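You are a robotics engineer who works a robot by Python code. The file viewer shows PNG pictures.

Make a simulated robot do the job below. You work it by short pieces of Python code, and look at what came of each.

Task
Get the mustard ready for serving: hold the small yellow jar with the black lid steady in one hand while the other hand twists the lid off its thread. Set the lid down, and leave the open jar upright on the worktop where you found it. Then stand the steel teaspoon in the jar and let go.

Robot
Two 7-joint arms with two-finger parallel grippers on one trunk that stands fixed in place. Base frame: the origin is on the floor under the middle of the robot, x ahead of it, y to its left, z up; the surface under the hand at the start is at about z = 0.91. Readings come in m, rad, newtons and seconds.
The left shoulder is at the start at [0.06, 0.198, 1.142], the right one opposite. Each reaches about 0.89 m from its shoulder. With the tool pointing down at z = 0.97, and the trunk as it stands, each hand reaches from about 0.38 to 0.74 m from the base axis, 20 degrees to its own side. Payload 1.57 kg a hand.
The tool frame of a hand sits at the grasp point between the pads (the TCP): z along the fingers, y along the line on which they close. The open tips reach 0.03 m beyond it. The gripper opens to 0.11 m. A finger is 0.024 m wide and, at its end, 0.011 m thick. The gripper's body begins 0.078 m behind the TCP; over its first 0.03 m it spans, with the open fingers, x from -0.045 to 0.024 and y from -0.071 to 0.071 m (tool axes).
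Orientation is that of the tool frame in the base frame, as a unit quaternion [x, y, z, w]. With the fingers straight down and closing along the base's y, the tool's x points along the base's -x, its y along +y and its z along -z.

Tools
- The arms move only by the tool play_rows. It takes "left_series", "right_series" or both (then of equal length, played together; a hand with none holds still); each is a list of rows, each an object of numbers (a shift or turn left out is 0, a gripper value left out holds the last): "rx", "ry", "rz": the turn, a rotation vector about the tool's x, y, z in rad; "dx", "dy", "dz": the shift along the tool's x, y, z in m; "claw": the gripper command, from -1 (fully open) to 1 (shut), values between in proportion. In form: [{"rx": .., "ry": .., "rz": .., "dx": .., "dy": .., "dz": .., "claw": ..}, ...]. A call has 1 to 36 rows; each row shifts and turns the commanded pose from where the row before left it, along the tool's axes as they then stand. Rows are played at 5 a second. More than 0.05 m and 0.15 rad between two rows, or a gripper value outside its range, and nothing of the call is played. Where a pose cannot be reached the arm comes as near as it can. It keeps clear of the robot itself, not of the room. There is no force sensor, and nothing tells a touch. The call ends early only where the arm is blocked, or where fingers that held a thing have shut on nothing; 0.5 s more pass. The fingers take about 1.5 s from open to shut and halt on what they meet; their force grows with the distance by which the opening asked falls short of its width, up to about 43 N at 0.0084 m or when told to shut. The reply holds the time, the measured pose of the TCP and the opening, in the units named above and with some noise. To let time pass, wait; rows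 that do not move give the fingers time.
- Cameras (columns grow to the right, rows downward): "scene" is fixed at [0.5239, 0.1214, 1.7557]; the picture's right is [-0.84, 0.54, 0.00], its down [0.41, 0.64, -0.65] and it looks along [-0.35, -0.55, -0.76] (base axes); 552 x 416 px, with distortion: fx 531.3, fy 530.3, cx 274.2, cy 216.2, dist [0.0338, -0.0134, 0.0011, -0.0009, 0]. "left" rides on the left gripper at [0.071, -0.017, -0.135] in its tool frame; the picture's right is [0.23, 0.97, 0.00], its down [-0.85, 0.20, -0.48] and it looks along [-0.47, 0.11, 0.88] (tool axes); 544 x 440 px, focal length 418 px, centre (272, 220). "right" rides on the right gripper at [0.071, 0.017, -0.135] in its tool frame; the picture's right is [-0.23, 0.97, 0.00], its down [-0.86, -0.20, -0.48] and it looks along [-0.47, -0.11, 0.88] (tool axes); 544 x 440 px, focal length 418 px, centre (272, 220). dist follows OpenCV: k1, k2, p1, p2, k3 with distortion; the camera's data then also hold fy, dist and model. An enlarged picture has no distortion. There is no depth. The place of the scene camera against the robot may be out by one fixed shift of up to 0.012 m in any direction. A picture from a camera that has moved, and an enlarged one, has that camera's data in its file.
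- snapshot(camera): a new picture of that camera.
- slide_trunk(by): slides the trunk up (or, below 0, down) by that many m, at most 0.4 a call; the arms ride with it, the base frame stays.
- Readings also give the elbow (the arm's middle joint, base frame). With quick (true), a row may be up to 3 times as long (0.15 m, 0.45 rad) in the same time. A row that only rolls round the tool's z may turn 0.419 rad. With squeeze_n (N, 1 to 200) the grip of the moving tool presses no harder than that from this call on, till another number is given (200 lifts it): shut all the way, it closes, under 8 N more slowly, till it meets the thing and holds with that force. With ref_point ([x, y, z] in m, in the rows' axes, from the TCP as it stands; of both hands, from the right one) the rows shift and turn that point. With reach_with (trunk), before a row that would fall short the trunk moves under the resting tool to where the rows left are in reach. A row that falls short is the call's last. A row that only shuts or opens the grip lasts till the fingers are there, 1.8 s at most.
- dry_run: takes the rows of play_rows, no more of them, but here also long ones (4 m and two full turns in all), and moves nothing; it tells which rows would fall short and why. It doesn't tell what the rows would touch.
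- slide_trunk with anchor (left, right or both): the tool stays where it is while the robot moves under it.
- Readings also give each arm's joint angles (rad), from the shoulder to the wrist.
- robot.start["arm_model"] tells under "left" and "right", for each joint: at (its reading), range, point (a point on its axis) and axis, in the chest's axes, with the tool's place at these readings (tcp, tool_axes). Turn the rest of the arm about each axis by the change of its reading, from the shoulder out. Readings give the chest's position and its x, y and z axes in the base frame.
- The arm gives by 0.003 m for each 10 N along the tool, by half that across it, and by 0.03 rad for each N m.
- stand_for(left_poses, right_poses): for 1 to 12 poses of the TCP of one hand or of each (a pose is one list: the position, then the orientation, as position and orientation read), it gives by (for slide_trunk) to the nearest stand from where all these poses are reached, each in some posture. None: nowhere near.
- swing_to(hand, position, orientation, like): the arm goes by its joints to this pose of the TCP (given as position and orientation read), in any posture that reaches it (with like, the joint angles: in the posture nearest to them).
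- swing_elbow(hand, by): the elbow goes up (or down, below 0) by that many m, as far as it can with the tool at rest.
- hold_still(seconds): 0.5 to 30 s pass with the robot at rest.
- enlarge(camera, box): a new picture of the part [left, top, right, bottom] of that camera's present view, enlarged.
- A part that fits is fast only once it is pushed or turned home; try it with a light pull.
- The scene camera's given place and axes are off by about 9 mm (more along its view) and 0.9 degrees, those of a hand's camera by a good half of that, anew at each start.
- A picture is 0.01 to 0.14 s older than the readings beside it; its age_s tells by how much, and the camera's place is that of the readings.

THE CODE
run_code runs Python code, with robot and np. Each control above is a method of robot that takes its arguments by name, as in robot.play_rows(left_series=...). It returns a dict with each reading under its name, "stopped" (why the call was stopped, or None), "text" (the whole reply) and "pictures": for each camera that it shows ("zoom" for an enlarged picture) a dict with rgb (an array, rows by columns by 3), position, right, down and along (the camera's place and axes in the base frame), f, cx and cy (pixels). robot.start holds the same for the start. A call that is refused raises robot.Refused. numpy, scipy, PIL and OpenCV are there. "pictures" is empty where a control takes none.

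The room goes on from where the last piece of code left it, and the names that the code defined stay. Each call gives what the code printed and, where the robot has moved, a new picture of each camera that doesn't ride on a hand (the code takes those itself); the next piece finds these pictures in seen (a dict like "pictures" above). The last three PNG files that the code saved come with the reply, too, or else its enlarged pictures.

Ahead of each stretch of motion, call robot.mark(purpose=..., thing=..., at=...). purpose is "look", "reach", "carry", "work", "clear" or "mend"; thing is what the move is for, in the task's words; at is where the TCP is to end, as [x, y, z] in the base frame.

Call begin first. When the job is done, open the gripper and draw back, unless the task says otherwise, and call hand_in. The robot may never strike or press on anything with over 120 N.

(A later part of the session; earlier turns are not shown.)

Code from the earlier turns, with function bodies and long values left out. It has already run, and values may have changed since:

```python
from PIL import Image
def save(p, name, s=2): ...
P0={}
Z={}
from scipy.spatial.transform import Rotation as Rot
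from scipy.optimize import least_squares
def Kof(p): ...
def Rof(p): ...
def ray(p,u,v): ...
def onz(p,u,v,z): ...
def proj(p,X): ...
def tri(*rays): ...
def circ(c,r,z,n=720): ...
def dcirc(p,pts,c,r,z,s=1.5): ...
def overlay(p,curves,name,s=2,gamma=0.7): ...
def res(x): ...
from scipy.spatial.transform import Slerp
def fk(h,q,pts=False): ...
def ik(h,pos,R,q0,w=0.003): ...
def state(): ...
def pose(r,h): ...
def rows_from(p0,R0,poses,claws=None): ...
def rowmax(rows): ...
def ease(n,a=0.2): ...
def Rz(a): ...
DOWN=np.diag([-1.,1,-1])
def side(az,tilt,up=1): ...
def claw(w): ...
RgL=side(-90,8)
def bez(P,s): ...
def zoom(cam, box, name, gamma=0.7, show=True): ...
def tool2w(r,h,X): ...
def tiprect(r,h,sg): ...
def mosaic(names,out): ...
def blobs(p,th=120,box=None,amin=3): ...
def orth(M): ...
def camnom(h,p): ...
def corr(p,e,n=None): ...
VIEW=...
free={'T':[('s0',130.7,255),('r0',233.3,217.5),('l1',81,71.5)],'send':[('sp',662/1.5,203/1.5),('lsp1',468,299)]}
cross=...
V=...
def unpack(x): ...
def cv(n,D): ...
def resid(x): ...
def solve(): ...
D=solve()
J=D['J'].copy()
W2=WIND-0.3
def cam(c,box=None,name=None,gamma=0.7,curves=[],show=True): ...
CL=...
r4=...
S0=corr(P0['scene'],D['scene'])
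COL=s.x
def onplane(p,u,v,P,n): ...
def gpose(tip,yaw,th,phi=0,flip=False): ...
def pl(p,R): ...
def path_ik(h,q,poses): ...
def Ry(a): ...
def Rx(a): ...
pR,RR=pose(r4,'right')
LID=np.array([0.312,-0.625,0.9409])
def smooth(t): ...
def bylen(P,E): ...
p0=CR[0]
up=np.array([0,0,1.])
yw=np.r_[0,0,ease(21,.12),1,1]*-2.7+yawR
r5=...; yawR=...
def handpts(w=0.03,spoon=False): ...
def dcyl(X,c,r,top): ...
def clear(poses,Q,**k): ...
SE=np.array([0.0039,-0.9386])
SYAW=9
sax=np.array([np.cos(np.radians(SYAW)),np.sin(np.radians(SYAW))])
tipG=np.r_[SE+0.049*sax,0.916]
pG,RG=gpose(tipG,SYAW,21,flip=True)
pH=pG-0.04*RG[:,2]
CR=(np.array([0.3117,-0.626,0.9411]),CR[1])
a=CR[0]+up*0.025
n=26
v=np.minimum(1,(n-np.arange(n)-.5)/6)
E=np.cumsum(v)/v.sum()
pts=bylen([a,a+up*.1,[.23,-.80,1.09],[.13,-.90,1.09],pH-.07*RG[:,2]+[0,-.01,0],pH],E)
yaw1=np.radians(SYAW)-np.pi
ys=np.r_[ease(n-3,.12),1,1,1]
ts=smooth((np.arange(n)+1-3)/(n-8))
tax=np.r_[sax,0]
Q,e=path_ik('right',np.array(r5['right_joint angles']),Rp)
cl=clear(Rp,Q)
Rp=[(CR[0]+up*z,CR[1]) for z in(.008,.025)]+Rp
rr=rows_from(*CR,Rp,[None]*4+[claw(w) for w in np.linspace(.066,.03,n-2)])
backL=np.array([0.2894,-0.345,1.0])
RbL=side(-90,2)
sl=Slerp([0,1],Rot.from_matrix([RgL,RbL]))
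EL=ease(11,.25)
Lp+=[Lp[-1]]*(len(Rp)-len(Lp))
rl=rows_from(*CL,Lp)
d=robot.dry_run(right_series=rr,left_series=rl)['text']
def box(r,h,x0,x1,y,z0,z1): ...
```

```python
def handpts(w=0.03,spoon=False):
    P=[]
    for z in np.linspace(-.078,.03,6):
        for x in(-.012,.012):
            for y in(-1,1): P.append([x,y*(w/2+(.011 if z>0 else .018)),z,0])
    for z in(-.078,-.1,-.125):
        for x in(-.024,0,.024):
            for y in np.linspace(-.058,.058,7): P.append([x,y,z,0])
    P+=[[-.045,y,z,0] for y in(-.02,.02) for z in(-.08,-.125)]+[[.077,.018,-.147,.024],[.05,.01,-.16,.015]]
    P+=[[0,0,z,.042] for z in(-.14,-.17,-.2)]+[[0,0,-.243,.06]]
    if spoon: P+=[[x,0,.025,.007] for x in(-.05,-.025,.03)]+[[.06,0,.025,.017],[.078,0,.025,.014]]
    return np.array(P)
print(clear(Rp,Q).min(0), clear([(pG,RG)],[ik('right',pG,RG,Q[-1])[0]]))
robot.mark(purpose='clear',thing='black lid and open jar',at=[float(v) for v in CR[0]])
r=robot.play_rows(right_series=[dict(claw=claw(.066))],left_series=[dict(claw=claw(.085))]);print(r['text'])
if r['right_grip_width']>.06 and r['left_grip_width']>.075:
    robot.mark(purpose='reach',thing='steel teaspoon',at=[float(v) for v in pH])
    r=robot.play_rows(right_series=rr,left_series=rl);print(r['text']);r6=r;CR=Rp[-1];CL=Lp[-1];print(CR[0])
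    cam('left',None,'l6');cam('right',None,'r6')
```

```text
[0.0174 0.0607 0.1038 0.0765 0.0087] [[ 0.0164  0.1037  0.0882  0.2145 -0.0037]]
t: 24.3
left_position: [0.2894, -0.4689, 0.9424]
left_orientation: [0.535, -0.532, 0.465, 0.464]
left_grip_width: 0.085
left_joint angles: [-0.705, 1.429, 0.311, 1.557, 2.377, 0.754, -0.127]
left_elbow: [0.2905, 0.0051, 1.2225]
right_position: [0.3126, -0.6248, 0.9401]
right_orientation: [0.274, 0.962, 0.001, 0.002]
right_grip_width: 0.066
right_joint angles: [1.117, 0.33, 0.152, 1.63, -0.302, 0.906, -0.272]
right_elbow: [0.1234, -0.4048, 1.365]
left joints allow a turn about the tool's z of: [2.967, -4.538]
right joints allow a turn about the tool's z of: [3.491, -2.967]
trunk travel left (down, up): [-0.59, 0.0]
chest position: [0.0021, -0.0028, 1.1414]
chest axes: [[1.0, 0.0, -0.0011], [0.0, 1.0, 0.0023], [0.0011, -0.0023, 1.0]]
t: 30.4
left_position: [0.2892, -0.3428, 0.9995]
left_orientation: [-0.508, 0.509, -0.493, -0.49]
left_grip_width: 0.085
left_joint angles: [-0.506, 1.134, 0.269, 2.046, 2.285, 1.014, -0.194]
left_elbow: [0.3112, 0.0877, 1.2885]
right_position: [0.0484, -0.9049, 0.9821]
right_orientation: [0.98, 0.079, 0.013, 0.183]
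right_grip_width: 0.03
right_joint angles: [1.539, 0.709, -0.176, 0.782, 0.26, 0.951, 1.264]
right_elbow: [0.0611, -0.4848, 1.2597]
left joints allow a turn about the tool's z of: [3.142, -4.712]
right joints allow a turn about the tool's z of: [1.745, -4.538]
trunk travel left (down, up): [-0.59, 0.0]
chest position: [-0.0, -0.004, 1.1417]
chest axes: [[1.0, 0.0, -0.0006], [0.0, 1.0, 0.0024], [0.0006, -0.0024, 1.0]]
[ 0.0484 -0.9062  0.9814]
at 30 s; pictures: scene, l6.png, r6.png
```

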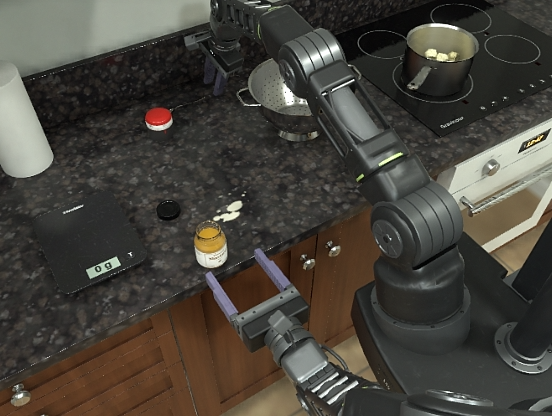

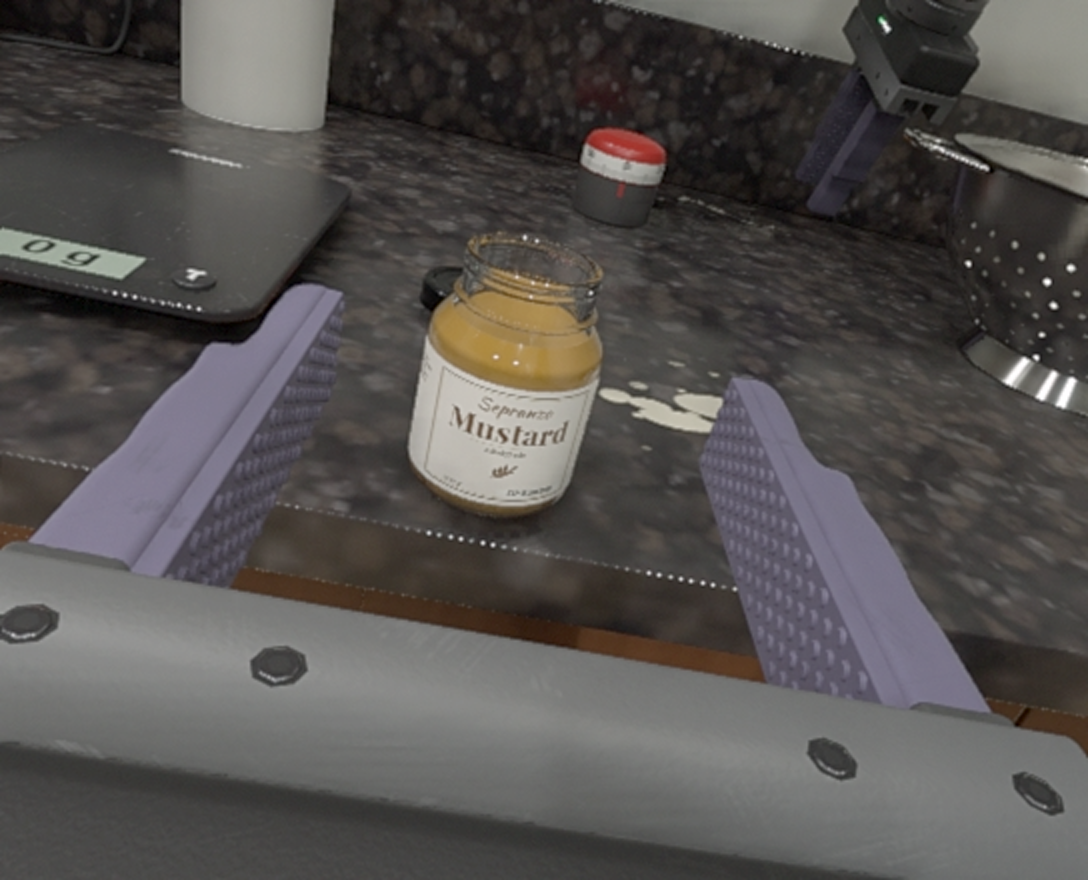

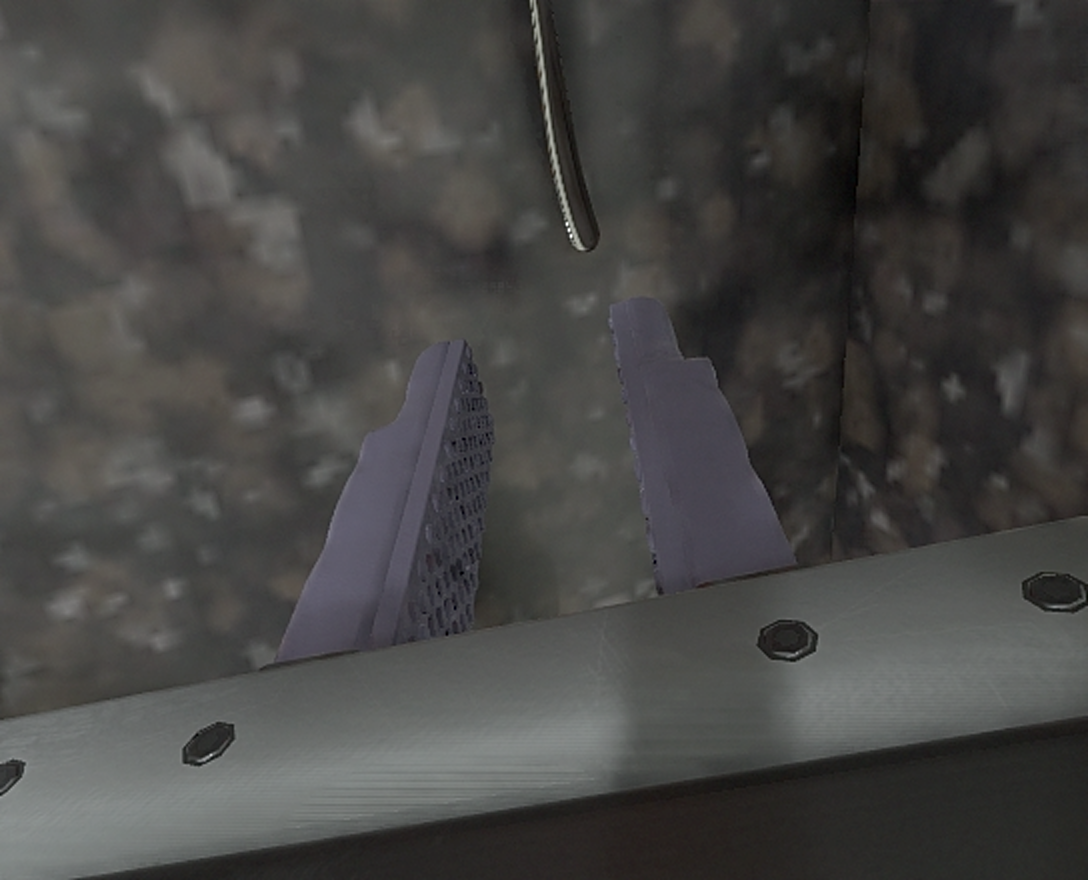

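```python
sp_line=np.array([[0.0035,-0.9386,0.9135],[0.0227,-0.935,0.9127],[0.0547,-0.9289,0.9182],[0.084,-0.9234,0.9233],[0.1379,-0.9131,0.9216]])
cs=[sp_line,tiprect(r6,'right',1),tiprect(r6,'right',-1)]
A=cam('left',[310,45,450,158],'lsp6',curves=cs,gamma=.5)
B=cam('scene',[140,60,245,139],'ssp6',curves=cs,gamma=.5)
Cc=cam('right',[160,0,400,194],'rsp6',curves=cs,gamma=.6)
print(onz(corr(Z['r6'],D['right']),587/2,250/2,.9135))
```

```text
[ 0.0648 -0.9426  0.9135]
at 30 s; pictures: lsp6.png, ssp6.png, rsp6.png
```

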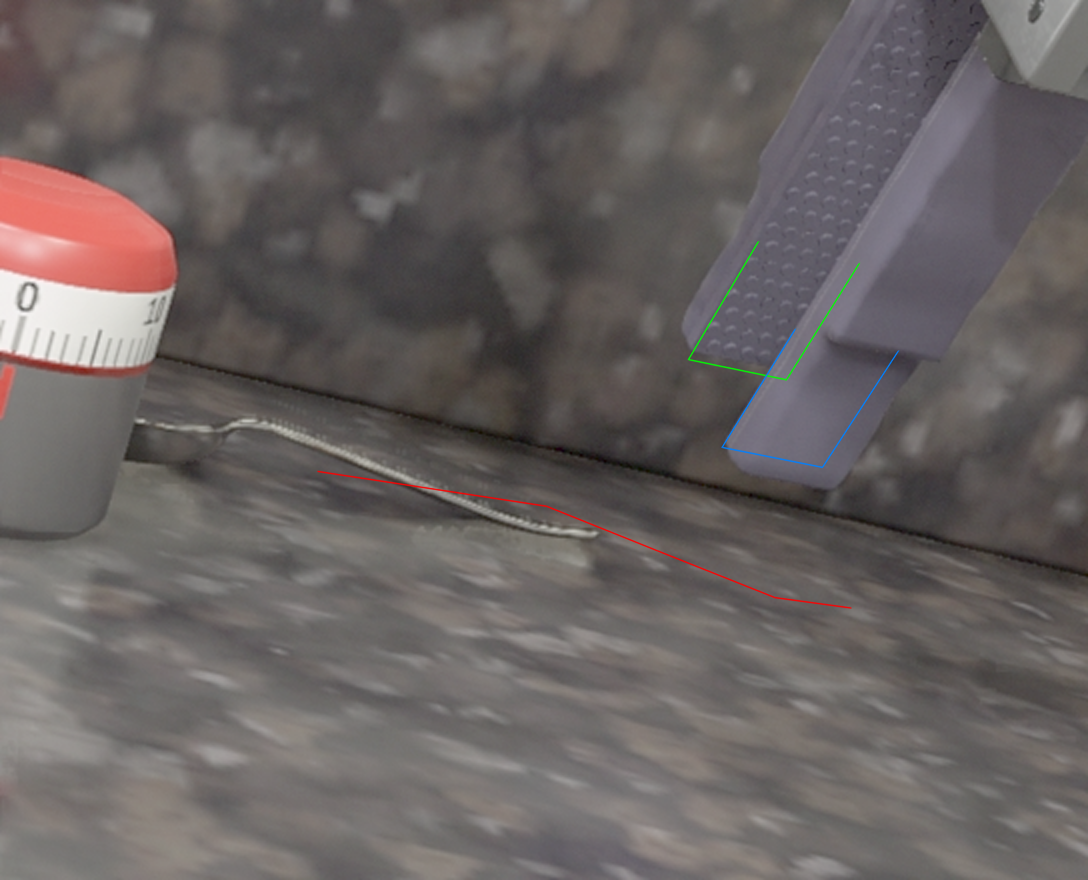

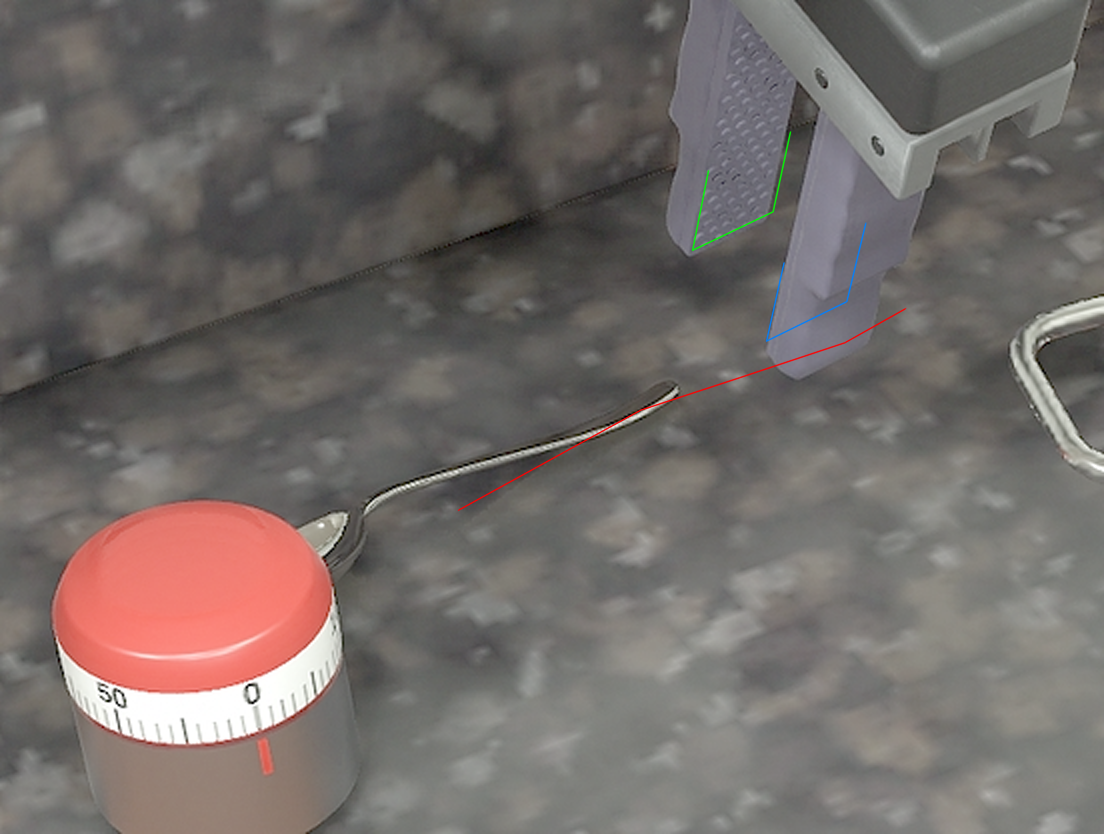

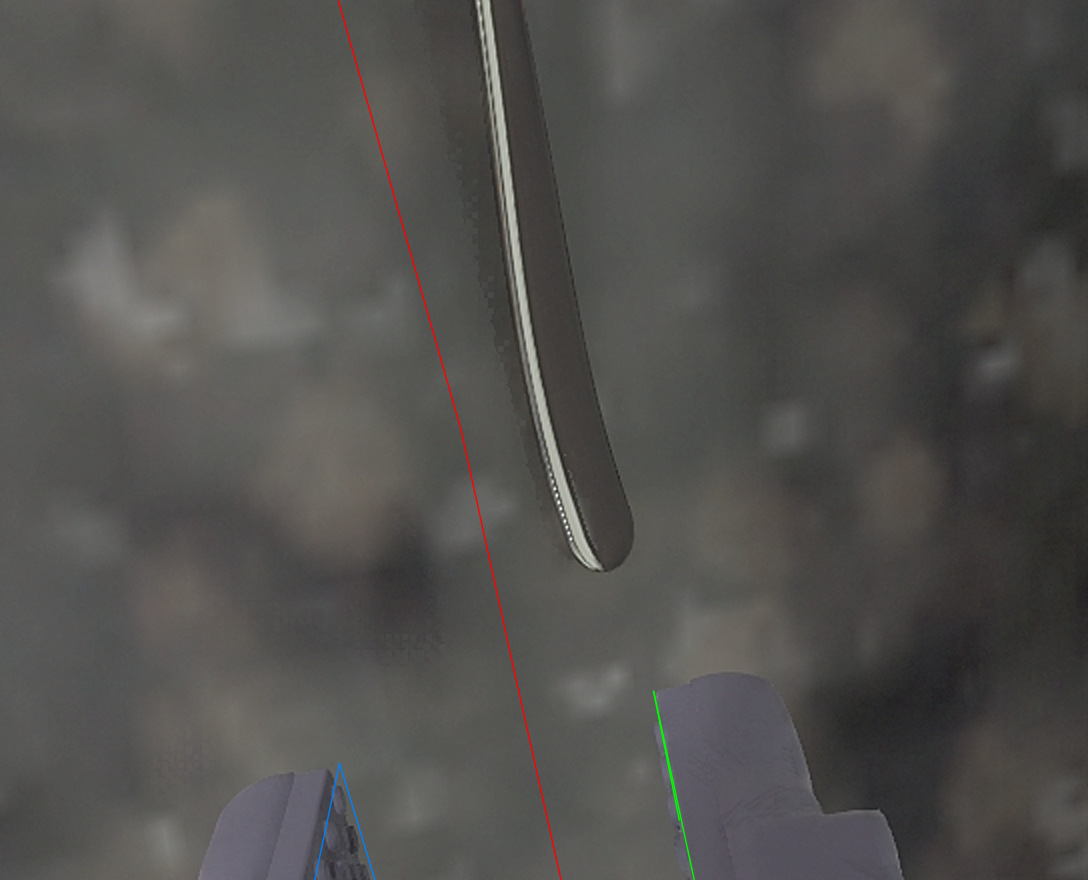

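```python
Sn=cam('scene',None,'s6',show=False)
dif=np.abs(np.array(Sn['rgb']).astype(int)-np.array(P0['scene']['rgb']).astype(int))
Image.fromarray(np.clip(dif*3,0,255).astype(np.uint8)).resize((1104,832)).save('dif.png')
VIEW.update(lsp6=('left','L6'),l6=('left','L6'),ssp6=('scene',None),rsp6=('right','R6'),r6=('right','R6'))
for k in ['L6','R6']: V[k]=(np.zeros(6),[.0007]*3+[.0015]*3)
r6m=dict(r6);r6m['right_position']=(np.array(r6['right_position'])+CR[0])/2
cross+=[('ssp6','right',r6m,1,1,(692/2,255/2)),('ssp6','right',r6m,-1,1,(766/2,346/2)),('lsp6','right',r6m,1,1,(694/2,352/2)),('lsp6','right',r6m,-1,1,(726/2,441/2))]
free['send2']=[('ssp6',677/2,384/2),('lsp6',598/2,530/2),('rsp6',610/2,570/2)]
free['T'].append(('l6',194/2,275/2))
V['fsend2']=(np.array([.065,-.942,.9135]),[.1]*3)
D=solve()
A=cv('lsp6',D);B=cv('ssp6',D);Cc=cv('rsp6',D);e=D['fsend2']
print('neck',tri(ray(A,228/2,428/2),ray(B,364/2,508/2)))
# bright near edge of the handle in the three views
eA=[(560,531),(520,522),(480,508),(440,491),(400,474),(360,458),(320,441),(280,428),(250,423)]
eB=[(660,402),(630,418),(590,433),(550,445),(500,458),(450,473),(400,488)]
eC=[(575,530),(549,440),(531,350),(517,260),(504,170),(493,80),(484,5)]
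def prof(p,pts,yaw,off):
    ax=np.array([np.cos(yaw),np.sin(yaw),0]);n=np.array([-ax[1],ax[0],0])
    X=np.array([onplane(p,u/2,v/2,e+n*off,n) for u,v in pts]);return np.c_[(X-e)@ax,X[:,2]-D['tab'][0]]
def rs(x):
    a=prof(A,eA,*x);b=prof(B,eB,*x);c=prof(Cc,eC,*x)
    return np.r_[b[:,1]-np.interp(b[:,0],*a.T),.4*(c[:,1]-np.interp(c[:,0],*a.T))]*1000
s=least_squares(rs,[.15,.003]);print(np.degrees(s.x[0]),s.x[1],s.fun)
print(prof(A,eA,*s.x).T);print(prof(B,eB,*s.x).T);print(prof(Cc,eC,*s.x).T)
for (u1,v1,u2,v2,z) in [(473,5,522,0,.920),(509,260,570,250,.916),(563,525,631,508,.9135)]:
    X1=onz(Cc,u1/2,v1/2,z-.001);X2=onz(Cc,u2/2,v2/2,z);print((X1+X2)/2,np.linalg.norm(X1-X2))
print('timer',onz(B,195/2,590/2,.975),tri(ray(B,195/2,575/2),ray(cv('l6',D),627/2,140/2)))
```

```text
rms 0.3415589802426675 1.1502425312445452
scene [ 0.0061  0.0044  0.001  -0.0064  0.0039  0.0092] +- [0.0032 0.0028 0.0043 0.0026 0.003  0.0033]
left [ 0.0037 -0.0034 -0.0056  0.0066  0.0016 -0.0007] +- [0.0004 0.0006 0.001  0.0023 0.0018 0.0019]
right [-0.0007 -0.0001 -0.0019  0.0027  0.0063 -0.0091] +- [0.0005 0.0006 0.0011 0.0027 0.0023 0.0017]
tab [0.9106] +- [0.0009]
J [ 0.2893 -0.4689] +- [0.0004 0.0005]
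top [0.024  0.9987] +- [0.0002 0.0007]
lb [0.0249 0.9866] +- [0.0003 0.0007]
tip [0.0116 0.0002 0.0296] +- [0.0001 0.0002 0.0006]
edge [-0.4286 -0.0023] +- [0.0007 0.0038]
R0 [ 0.0003 -0.0003 -0.      0.0006  0.0002  0.0002] +- [0.0006 0.0006 0.0006 0.0014 0.0014 0.0014]
R1 [-0.0005 -0.0003  0.0001  0.0002 -0.0007  0.0001] +- [0.0005 0.0005 0.0006 0.0014 0.0014 0.0014]
L1 [ 0.0001  0.0001  0.0002 -0.0003  0.0006  0.0003] +- [0.0005 0.0006 0.0006 0.0013 0.0013 0.0013]
xn [-0.0001  0.0003  0.0001] +- [0.0005 0.0006 0.0007]
fT [ 0.4233 -0.5433  0.9311] +- [0.0009 0.0013 0.0011]
fsend [ 0.0024 -0.9411  0.9134] +- [0.0027 0.0052 0.0022]
L6 [ 0.0002  0.0002 -0.0003 -0.0008  0.0001 -0.0003] +- [0.0006 0.0007 0.0006 0.0013 0.0014 0.0012]
R6 [ 0.0001  0.     -0.     -0.      0.0001 -0.    ] +- [0.0006 0.0007 0.0007 0.0015 0.0015 0.0015]
fsend2 [ 0.0648 -0.9426  0.9147] +- [0.0009 0.0012 0.0017]
neck (array([ 0.1562, -0.9276,  0.9215]), [np.float64(0.0006143141018179509), np.float64(0.0006143141018179178)])
8.536762250594318 0.0036774235669969316 [-0.1724 -0.7938 -0.7569 -0.7892 -0.378  -0.4363  0.2033  0.9248  0.0149
 -0.1121 -0.0331  0.0402  0.3382  0.6399]
[[0.0107 0.0208 0.0312 0.0417 0.0521 0.0624 0.0727 0.0825 0.0896]
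 [0.0033 0.0036 0.0049 0.0069 0.0088 0.0105 0.0124 0.0135 0.0133]]
[[0.008  0.0171 0.0289 0.0404 0.0547 0.0688 0.0828]
 [0.0032 0.0027 0.0039 0.0058 0.0089 0.0113 0.0137]]
[[0.0061 0.016  0.0258 0.0352 0.0441 0.0525 0.0591]
 [0.0056 0.0035 0.0039 0.0056 0.0074 0.0097 0.0116]]
[ 0.123  -0.9326  0.9195] 0.004866040525362357
[ 0.0993 -0.9365  0.9155] 0.006655415204230435
[ 0.0707 -0.9421  0.913 ] 0.008172793918878703
timer [ 0.2231 -0.8526  0.975 ] (array([ 0.22  , -0.8637,  0.9698]), [np.float64(0.00104753173898983), np.float64(0.001047531738989912)])
at 30 s; pictures: dif.png
```

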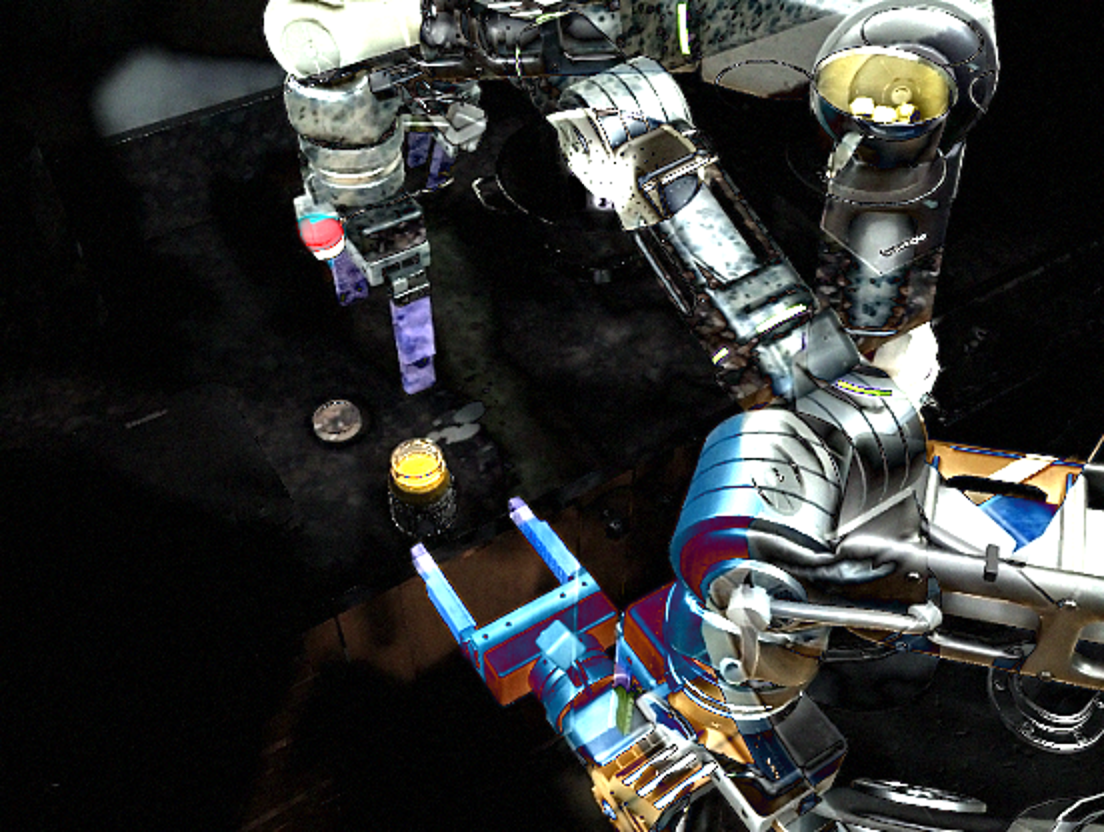

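```python
SYAW=9.8;sax=np.array([np.cos(np.radians(SYAW)),np.sin(np.radians(SYAW))]);sn=np.array([-sax[1],sax[0]])
SE=np.array([0.0648,-0.9427]);TH=21
tipG=np.r_[SE+0.047*sax-0.0015*sn,0.915]
pG,RG=gpose(tipG,SYAW,TH,flip=True)
pA=pG-0.0035*RG[:,2]
CR=(np.array([0.0484,-0.9056,0.9818]),CR[1])
E=ease(12,.3);sl=Slerp([0,1],Rot.from_matrix([CR[1],RG]))
Rp=[(p,sl(min(1,1.5*s)).as_matrix()) for p,s in zip(bylen([CR[0],pG-.042*RG[:,2],pG-.035*RG[:,2],pA],E),E)]
Q,e=path_ik('right',np.array(r6['right_joint angles']),Rp+[(pG,RG)]);print(e,Q[:,3]);print(clear(Rp,Q,w=.017).min(0))
rr=rows_from(*CR,Rp,[claw(max(.017,.03-.0033*(i+1))) for i in range(12)])
d=robot.dry_run(right_series=rr+[dict(dz=.005)])['text'];print(d)
if d.startswith('every'):
    robot.mark(purpose='reach',thing='steel teaspoon',at=[float(v) for v in pG])
    r=robot.play_rows(right_series=rr);print(r['text']);r7=r;CR=Rp[-1];print(CR[0])
    L=cam('left',None,'l7',show=False);u,v=proj(L,tipG)[0]
    cam('left',[u-50,v-45,u+45,v+32],'lsp7',gamma=.45)
    u,v=proj(corr(P0['scene'],D['scene']),tipG)[0];cam('scene',[u-48,v-40,u+44,v+29],'ssp7',gamma=.5)
    cam('right',[160,70,400,264],'rsp7',gamma=.6)
```

```text
1.618394895519946e-05 [0.7444 0.7413 0.7353 0.7244 0.7094 0.6887 0.6578 0.6135 0.563  0.5213
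 0.4926 0.482  0.4546]
[0.019  0.0769 0.0901 0.1921 0.0009]
every row is in reach
t: 33.6
left_position: [0.2894, -0.3428, 0.9995]
left_orientation: [-0.508, 0.508, -0.493, -0.49]
left_grip_width: 0.085
left_joint angles: [-0.506, 1.134, 0.269, 2.046, 2.285, 1.014, -0.194]
left_elbow: [0.3112, 0.0877, 1.2885]
right_position: [0.11, -0.9258, 0.9465]
right_orientation: [0.98, 0.085, 0.016, 0.181]
right_grip_width: 0.0169
right_joint angles: [1.454, 0.899, -0.206, 0.527, 0.227, 1.007, 1.386]
right_elbow: [0.0843, -0.5011, 1.2058]
right joints allow a turn about the tool's z of: [1.571, -4.538]
trunk travel left (down, up): [-0.59, 0.0]
chest position: [0.0002, -0.004, 1.1417]
chest axes: [[1.0, 0.0, -0.0008], [0.0, 1.0, 0.0025], [0.0008, -0.0025, 1.0]]
[ 0.1093 -0.9243  0.9463]
at 34 s; pictures: scene, lsp7.png, ssp7.png, rsp7.png
```

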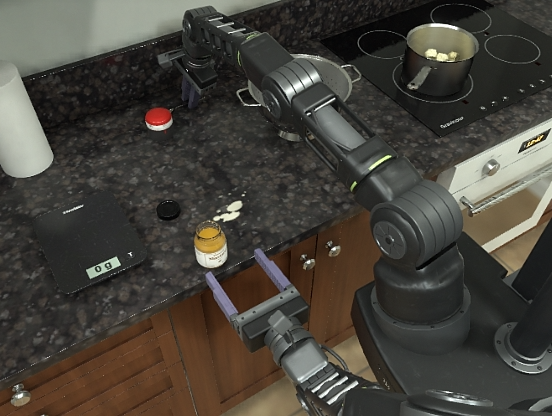

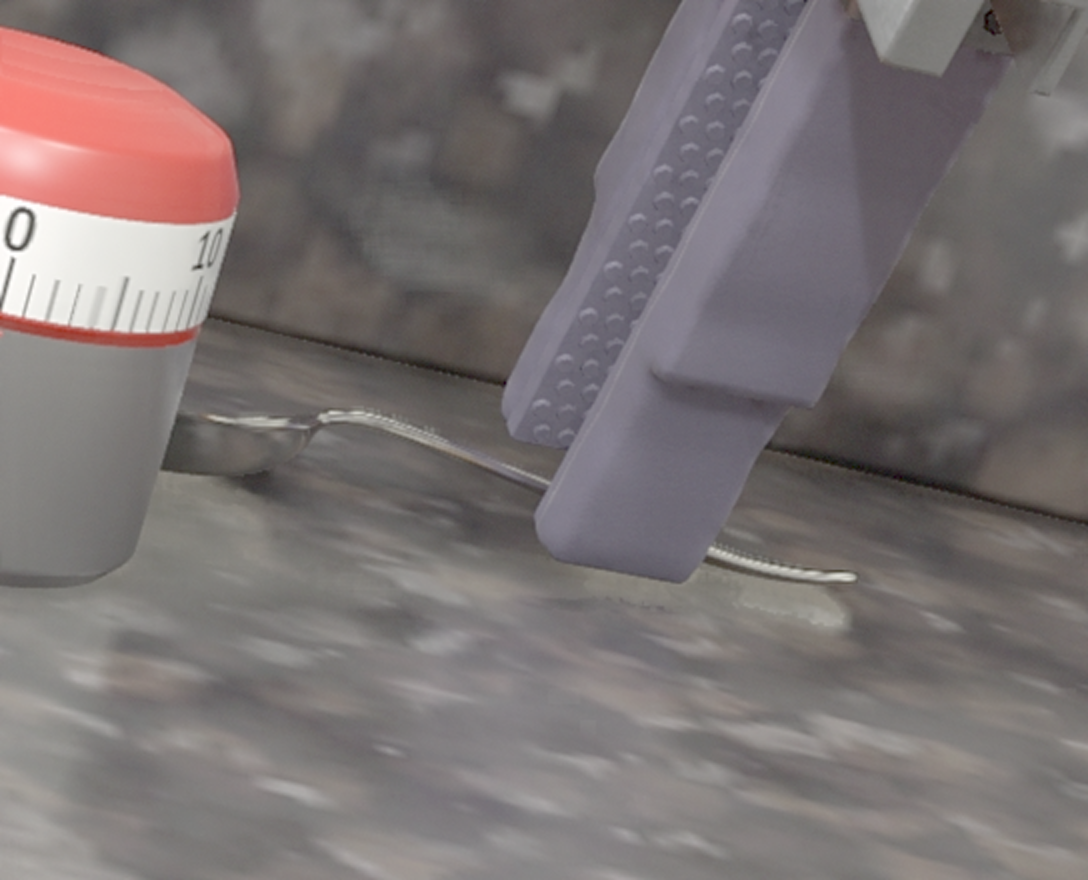

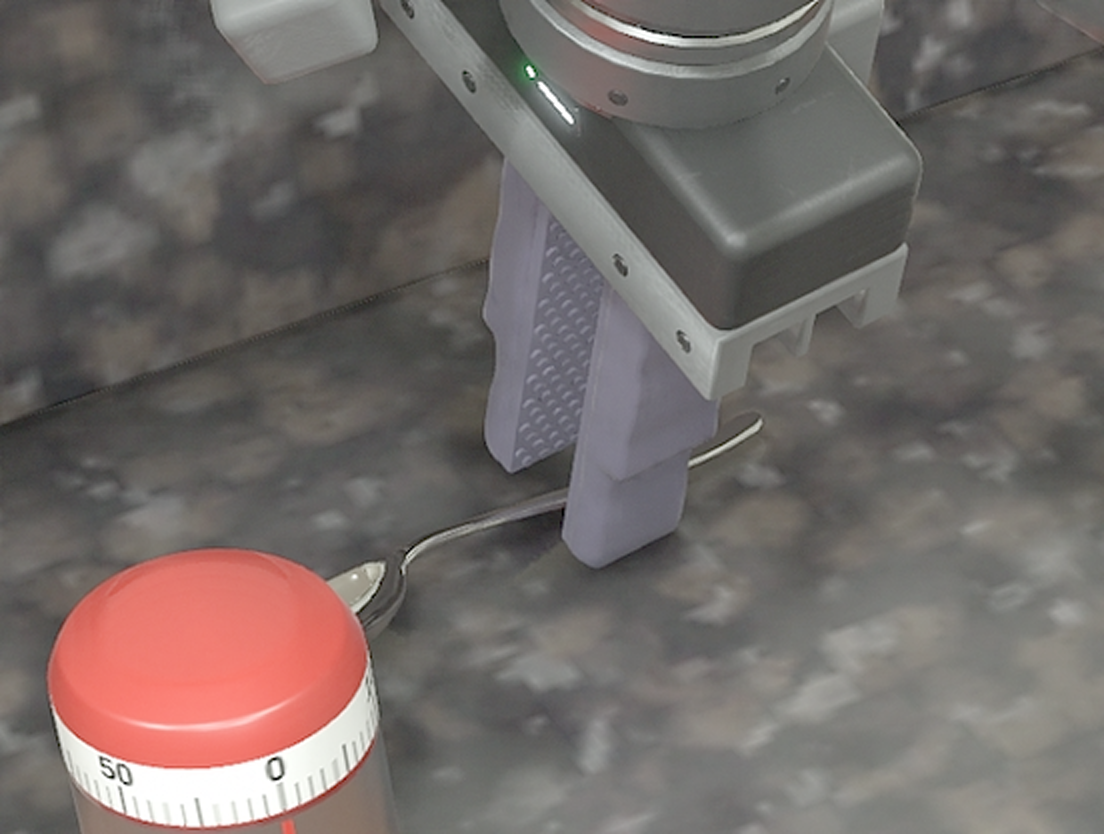

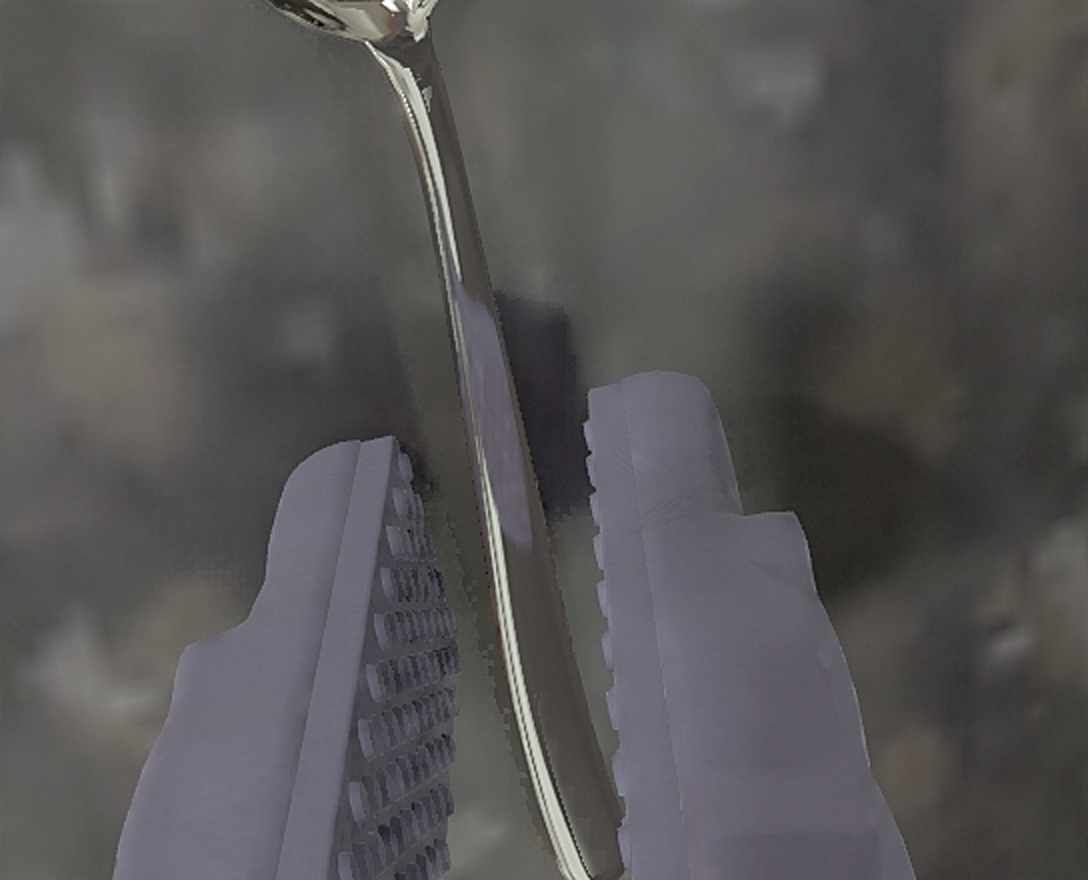

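```python
T=corr(camnom('right',Z['rsp7']),D['right']);upT=RG.T@up
c=np.array([.0116,.0087,.0296]);print(proj(T,c)*2,proj(T,c*[1,-1,1])*2)
for h in [.006,.008,.010,.012,.014]: print(h,proj(T,c-2*h*upT)*2,proj(T,c*[-1,1,1]-2*h*upT)*2)
A7=corr(Z['lsp7'],D['left']);B7=corr(Z['ssp7'],D['scene'])
W=lambda X: CR[0]+np.atleast_2d(X)@RG.T
offA=np.array([[512,436],[535,520]])-proj(A7,W([c,c*[1,-1,1]]))*2;print(offA)
offB=np.array([[512,472],[562,537]])-proj(B7,W([c,c*[1,-1,1]]))*2;print(offB)
for u,v,y in [(350,415,-.002),(440,444,-.002),(524,478,-.0025),(720,556,-.0035),(800,573,-.004),(857,576,0)]:
    uv=(np.array([u,v])-offA.mean(0))/2;print((u,v),RG.T@(onplane(A7,*uv,W([0,y,0])[0],RG[:,1])-CR[0]))
cam('right',[130,0,400,218],'rsp7b',gamma=.6);
```

```text
[[582.8524 391.7232]] [[400.853  433.6311]]
0.006 [[536.0255 361.8643]] [[587.6093 570.6394]]
0.008 [[521.5547 352.6371]] [[573.0338 558.3129]]
0.01 [[507.6022 343.7403]] [[558.9524 546.4043]]
0.012 [[494.1404 335.1565]] [[545.3403 534.8926]]
0.014 [[481.144  326.8694]] [[532.1746 523.7583]]
[[  5.1465 -14.6403]
 [  6.6323  -4.1444]]
[[-0.6169 -2.6579]
 [ 1.1092  3.153 ]]
(350, 415) [ 0.0431 -0.002   0.0233]
(440, 444) [ 0.0277 -0.002   0.0252]
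(524, 478) [ 0.0128 -0.0025  0.0279]
(720, 556) [-0.0229 -0.0035  0.0343]
(800, 573) [-0.0364 -0.004   0.0342]
(857, 576) [-0.048  -0.      0.0356]
at 34 s; pictures: rsp7b.png
```

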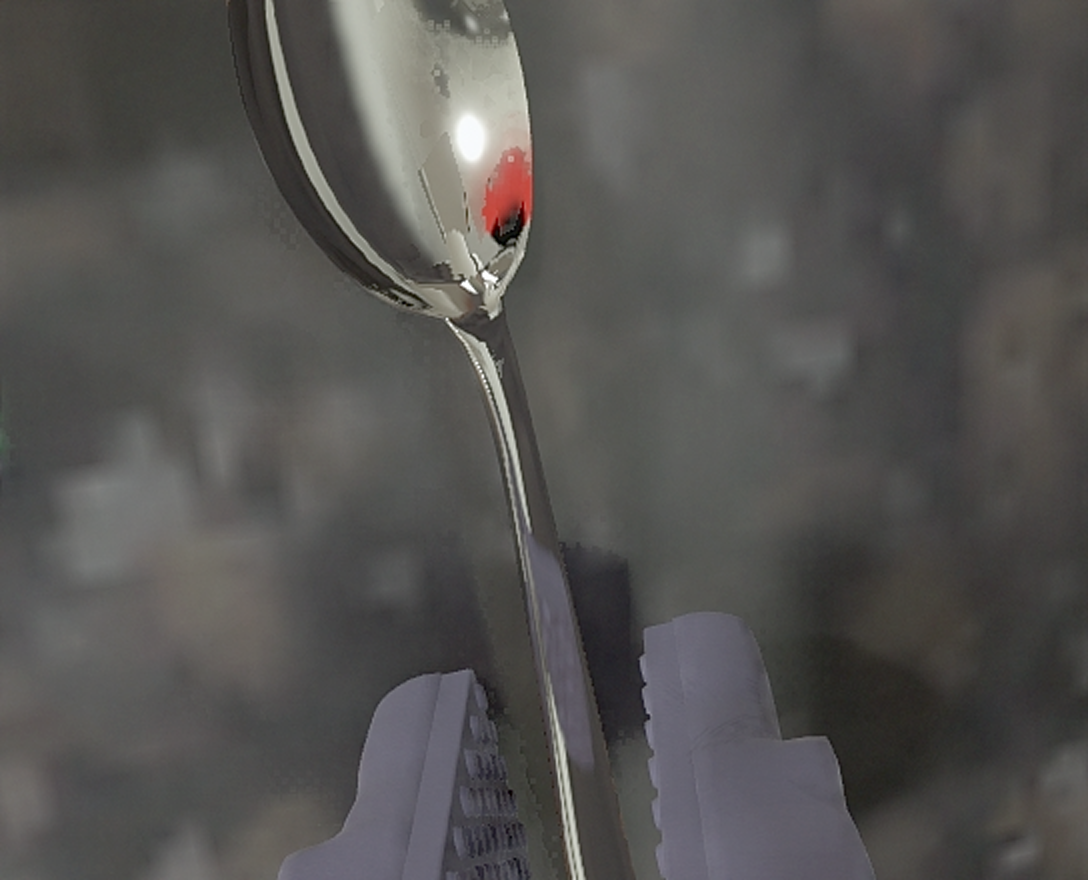

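```python
pG=CR[0]+0.0045*RG[:,2]+0.001*RG[:,0]
robot.mark(purpose='reach',thing='steel teaspoon',at=[float(v) for v in pG])
r=robot.play_rows(right_series=[dict(dz=.0025,dx=.001,claw=claw(.0125)),dict(dz=.002),dict(),dict(claw=1)],squeeze_n=25);print(r['text']);r8=r;CR=(pG,RG);print(pG)
L=cam('left',None,'l8',show=False);u,v=proj(corr(Z['l7'],D['left']),tipG)[0];boxL=[u-50,v-45,u+45,v+32]
cam('left',boxL,'lsp8',gamma=.45)
u,v=proj(corr(P0['scene'],D['scene']),tipG)[0];boxS=[u-48,v-40,u+44,v+29];cam('scene',boxS,'ssp8',gamma=.5)
cam('right',[120,0,420,243],'rsp8',gamma=.6);
```

```text
t: 34.9
left_position: [0.2894, -0.3427, 0.9995]
left_orientation: [-0.508, 0.508, -0.493, -0.49]
left_grip_width: 0.085
left_joint angles: [-0.506, 1.134, 0.269, 2.044, 2.285, 1.012, -0.194]
left_elbow: [0.3112, 0.0877, 1.2885]
right_position: [0.1108, -0.9279, 0.9439]
right_orientation: [0.98, 0.085, 0.016, 0.181]
right_grip_width: 0.0018
right_joint angles: [1.456, 0.93, -0.208, 0.476, 0.225, 1.03, 1.393]
right_elbow: [0.0821, -0.5054, 1.1999]
right joints allow a turn about the tool's z of: [1.571, -4.538]
trunk travel left (down, up): [-0.59, 0.0]
chest position: [0.0002, -0.0037, 1.1417]
chest axes: [[1.0, 0.0, -0.0008], [0.0, 1.0, 0.0022], [0.0008, -0.0022, 1.0]]
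[ 0.1106 -0.9258  0.9421]
at 35 s; pictures: scene, lsp8.png, ssp8.png, rsp8.png
```

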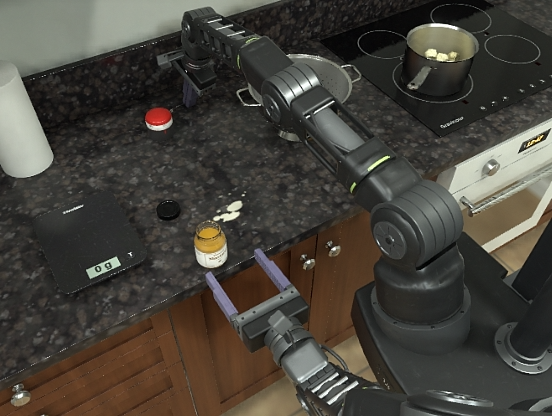

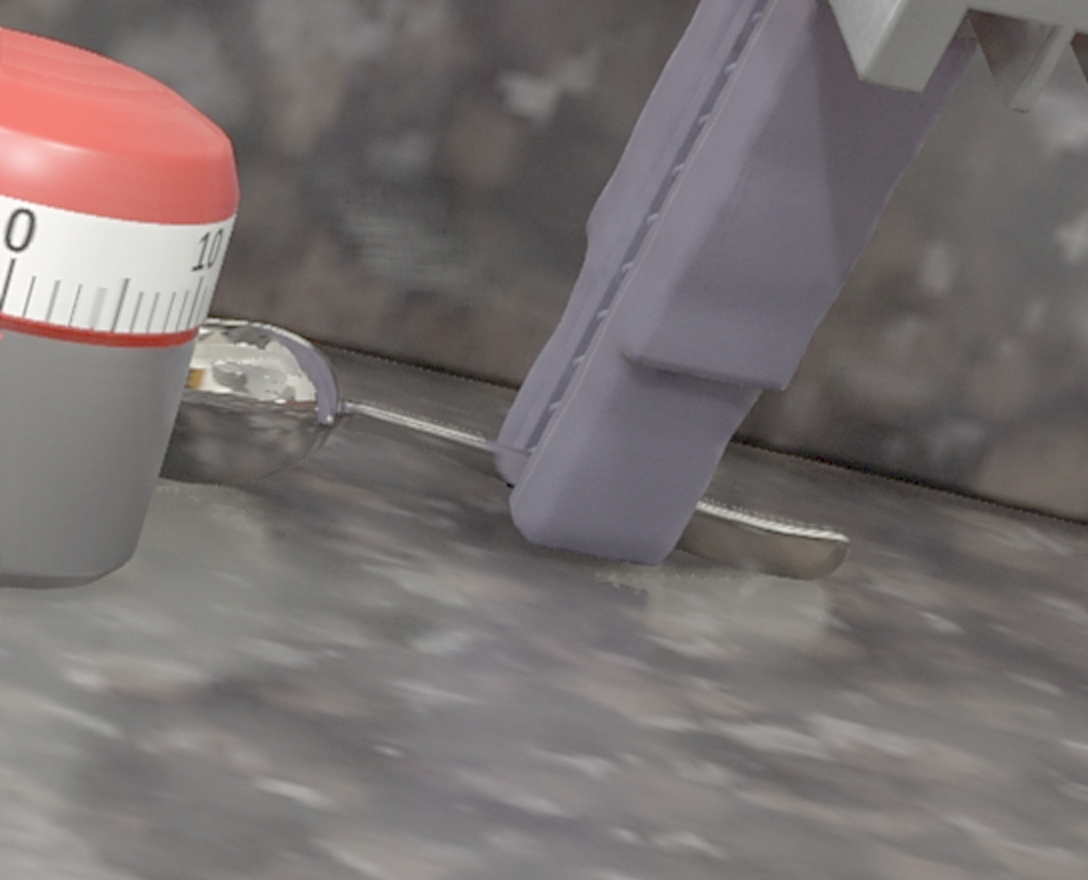

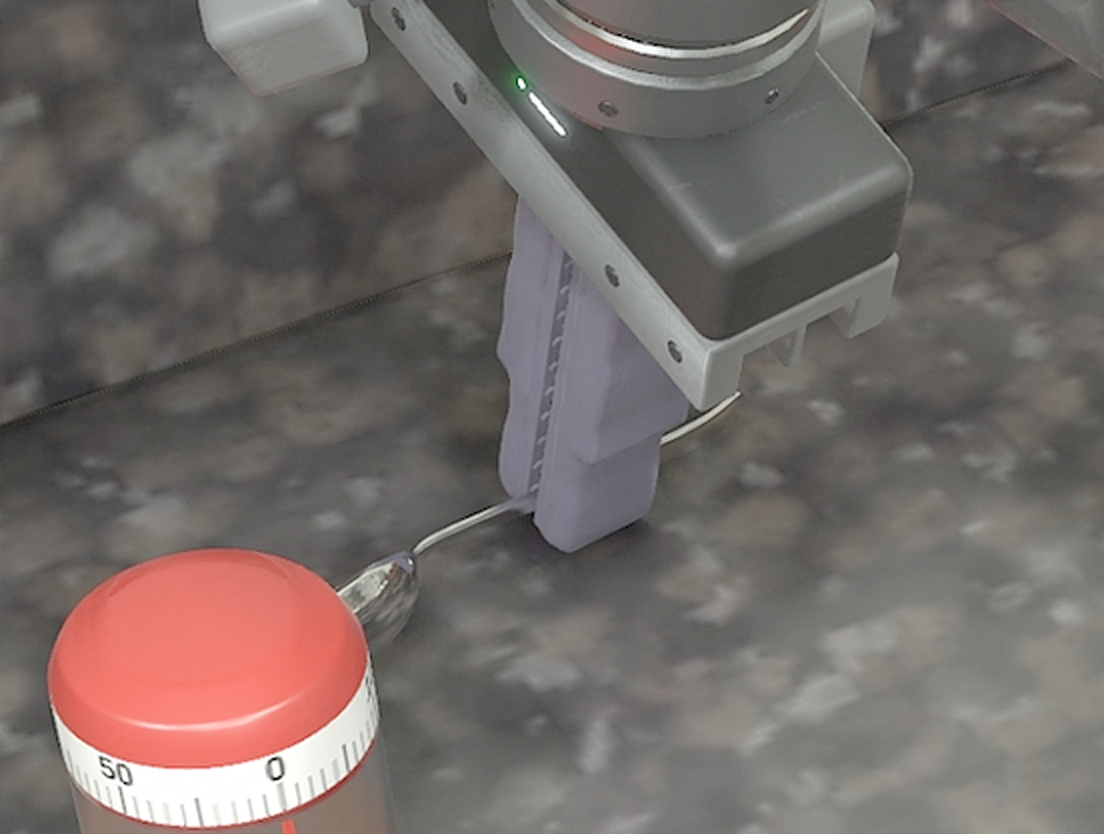

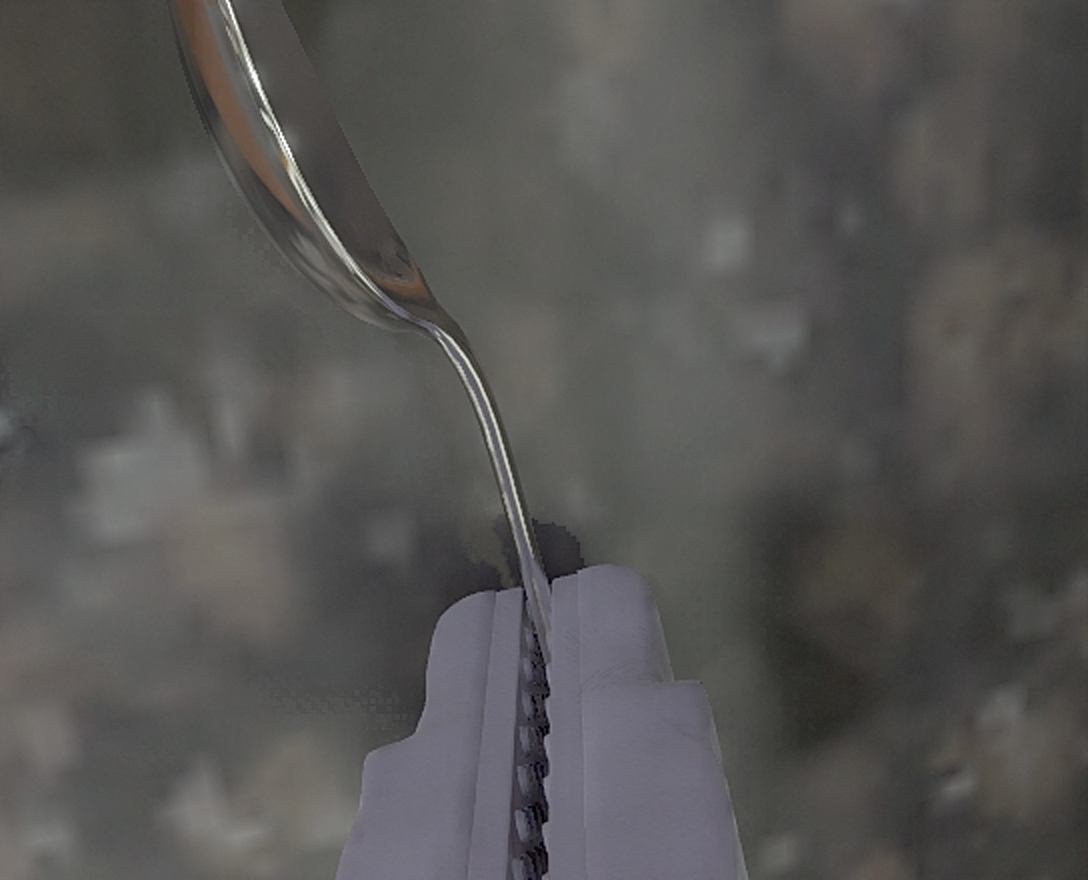

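```python
CR=(np.array([0.1108,-0.9268,0.9428]),RG)
A8=corr(Z['lsp8'],D['left']);B8=corr(Z['ssp8'],D['scene']);T8=corr(camnom('right',Z['rsp8']),D['right'])
def toolray(p,u,v,P):
    o,d=ray(p,u/2,v/2);return P[1].T@(o-P[0]),P[1].T@d
print('corner',tri(toolray(A8,510,497,CR),toolray(B8,534,520,CR),ray(T8,524/2,587/2)))
print('neck',tri(toolray(A8,340,411,CR),toolray(B8,414,555,CR),ray(T8,440/2,325/2)))
print('end',tri(toolray(A8,848,553,CR),toolray(B8,740,402,CR)))
def carry(az,al,n,n0,P):
    RI=side(az,al,-1)@Rz(np.radians(9))
    tipH=np.r_[J,1.018]-RI@np.array([.088,-.012,.016-.03])
    t0=CR[0]+.03*RG[:,2];t1=t0+[-.003,.004,.07]
    poses=[gpose(t0+(t1-t0)*s,SYAW,TH+3*s,flip=True) for s in ease(n0,.35)]
    E=ease(n,.14)
    for tp,s in zip(bylen([t1,t1+[0,.01,.04]]+P+[tipH],E),E):
        p,R=gpose(tp,SYAW+(180+az-SYAW)*s,(TH+3)*(1-smooth(s/.55)),-(90-al)*s**1.6,True);R=R@Rz(np.radians(9)*s**2)
        poses.append((tp-.03*R[:,2],R))
    assert np.abs(R-RI).max()<1e-6
    return poses
for az in [0,5,10]:
    poses=carry(az,10,30,7,[[.25,-.76,1.06],[.33,-.58,1.12]])
    ext=poses+[(poses[-1][0]-[0.015*k/4,0,.09*k/4],poses[-1][1]) for k in (1,2,3,4)]
    Q,e=path_ik('right',np.array(r8['right_joint angles']),ext);cl=clear(ext,Q,w=.003,spoon=True)
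    print(az,round(e,4),cl.min(0),cl[7:37].min(0),cl[-1],rowmax(rows_from(*CR,poses)));print(Q[::8]);print(fk('right',Q[-1],True)[2][[3,5]])
    print(robot.dry_run(right_series=rows_from(*CR,[ext[2],ext[4]]+ext[6:37]+[ext[38],ext[40]]))['text'])
print(cl[:14,1])
```

```text
corner (array([ 0.0119, -0.0021,  0.0276]), [np.float64(0.0009111737860431182), np.float64(0.0009429770877640374), np.float64(0.0006774557056695446)])
neck (array([ 0.0439, -0.0023,  0.0181]), [np.float64(0.0007832036275883088), np.float64(0.0007115805728841614), np.float64(0.0008037723263314595)])
end (array([-0.0447, -0.0007,  0.0262]), [np.float64(0.0009874996045958222), np.float64(0.0009874996045958313)])
0 0.0001 [ 0.0542  0.01    0.0888 -0.017  -0.0049] [0.0663 0.01   0.0982 0.016  0.0643] [ 0.086   0.3135  0.5133 -0.017   0.0136] (np.float64(0.021817660846263343), np.float64(0.13816302288825283))
[[ 1.4609  0.949  -0.2074  0.437   0.2266  1.0491  1.3994]
 [ 1.4468  0.7152 -0.1912  0.6694  0.2295  1.0083  1.3118]
 [ 1.2426  0.3294 -0.0974  1.1606 -0.0692  1.0417  0.7756]
 [ 0.9917 -0.2785 -0.043   2.0888 -0.5001  0.417   0.4698]
 [-0.1065 -1.3059 -1.0397  2.5371 -0.7128  0.3157 -0.498 ]
 [-0.1577 -1.4661 -1.5335  2.4566 -0.1519  0.4767 -1.5743]]
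[[-0.2362 -0.2886  1.1438]
 [ 0.0348 -0.4707  1.0605]]
every row is in reach
5 0.0 [ 0.0542  0.01    0.0888 -0.017  -0.0049] [0.0663 0.01   0.0982 0.016  0.0643] [ 0.0679  0.3069  0.4934 -0.017   0.0136] (np.float64(0.021879487099910753), np.float64(0.14089310474898828))
[[ 1.4609  0.949  -0.2074  0.437   0.2266  1.0491  1.3994]
 [ 1.4474  0.7152 -0.1905  0.6693  0.2299  1.0086  1.3098]
 [ 1.2515  0.3266 -0.089   1.1639 -0.0631  1.0404  0.7443]
 [ 0.9768 -0.2854 -0.0769  2.0909 -0.4025  0.404   0.3187]
 [-0.1405 -1.3123 -1.0598  2.4766 -0.5424  0.4024 -0.7091]
 [-0.2073 -1.4661 -1.5171  2.3871 -0.1828  0.5843 -1.5438]]
[[-0.2316 -0.3024  1.1394]
 [ 0.0359 -0.4916  1.0605]]
every row is in reach
10 0.0 [ 0.0512  0.0099  0.0888 -0.017  -0.0049] [0.0663 0.0099 0.0982 0.016  0.0643] [ 0.0512  0.2992  0.4727 -0.017   0.0136] (np.float64(0.021937366677093634), np.float64(0.1436508433149773))
[[ 1.4609  0.949  -0.2074  0.437   0.2266  1.0491  1.3994]
 [ 1.448   0.7152 -0.1898  0.6691  0.2303  1.0088  1.3078]
 [ 1.2604  0.3242 -0.0806  1.1668 -0.0568  1.0395  0.713 ]
 [ 0.9574 -0.2907 -0.1145  2.0908 -0.302   0.3982  0.164 ]
 [-0.1658 -1.2901 -1.0822  2.4142 -0.385   0.4842 -0.8964]
 [-0.2612 -1.4661 -1.5027  2.317  -0.2058  0.6892 -1.5232]]
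[[-0.2258 -0.3172  1.1345]
 [ 0.0388 -0.5123  1.0604]]
every row is in reach
[0.0197 0.0195 0.0192 0.0189 0.0186 0.0185 0.0187 0.0178 0.0141 0.0099
 0.0129 0.0181 0.0244 0.0341]
at 35 s; pictures: scene
```

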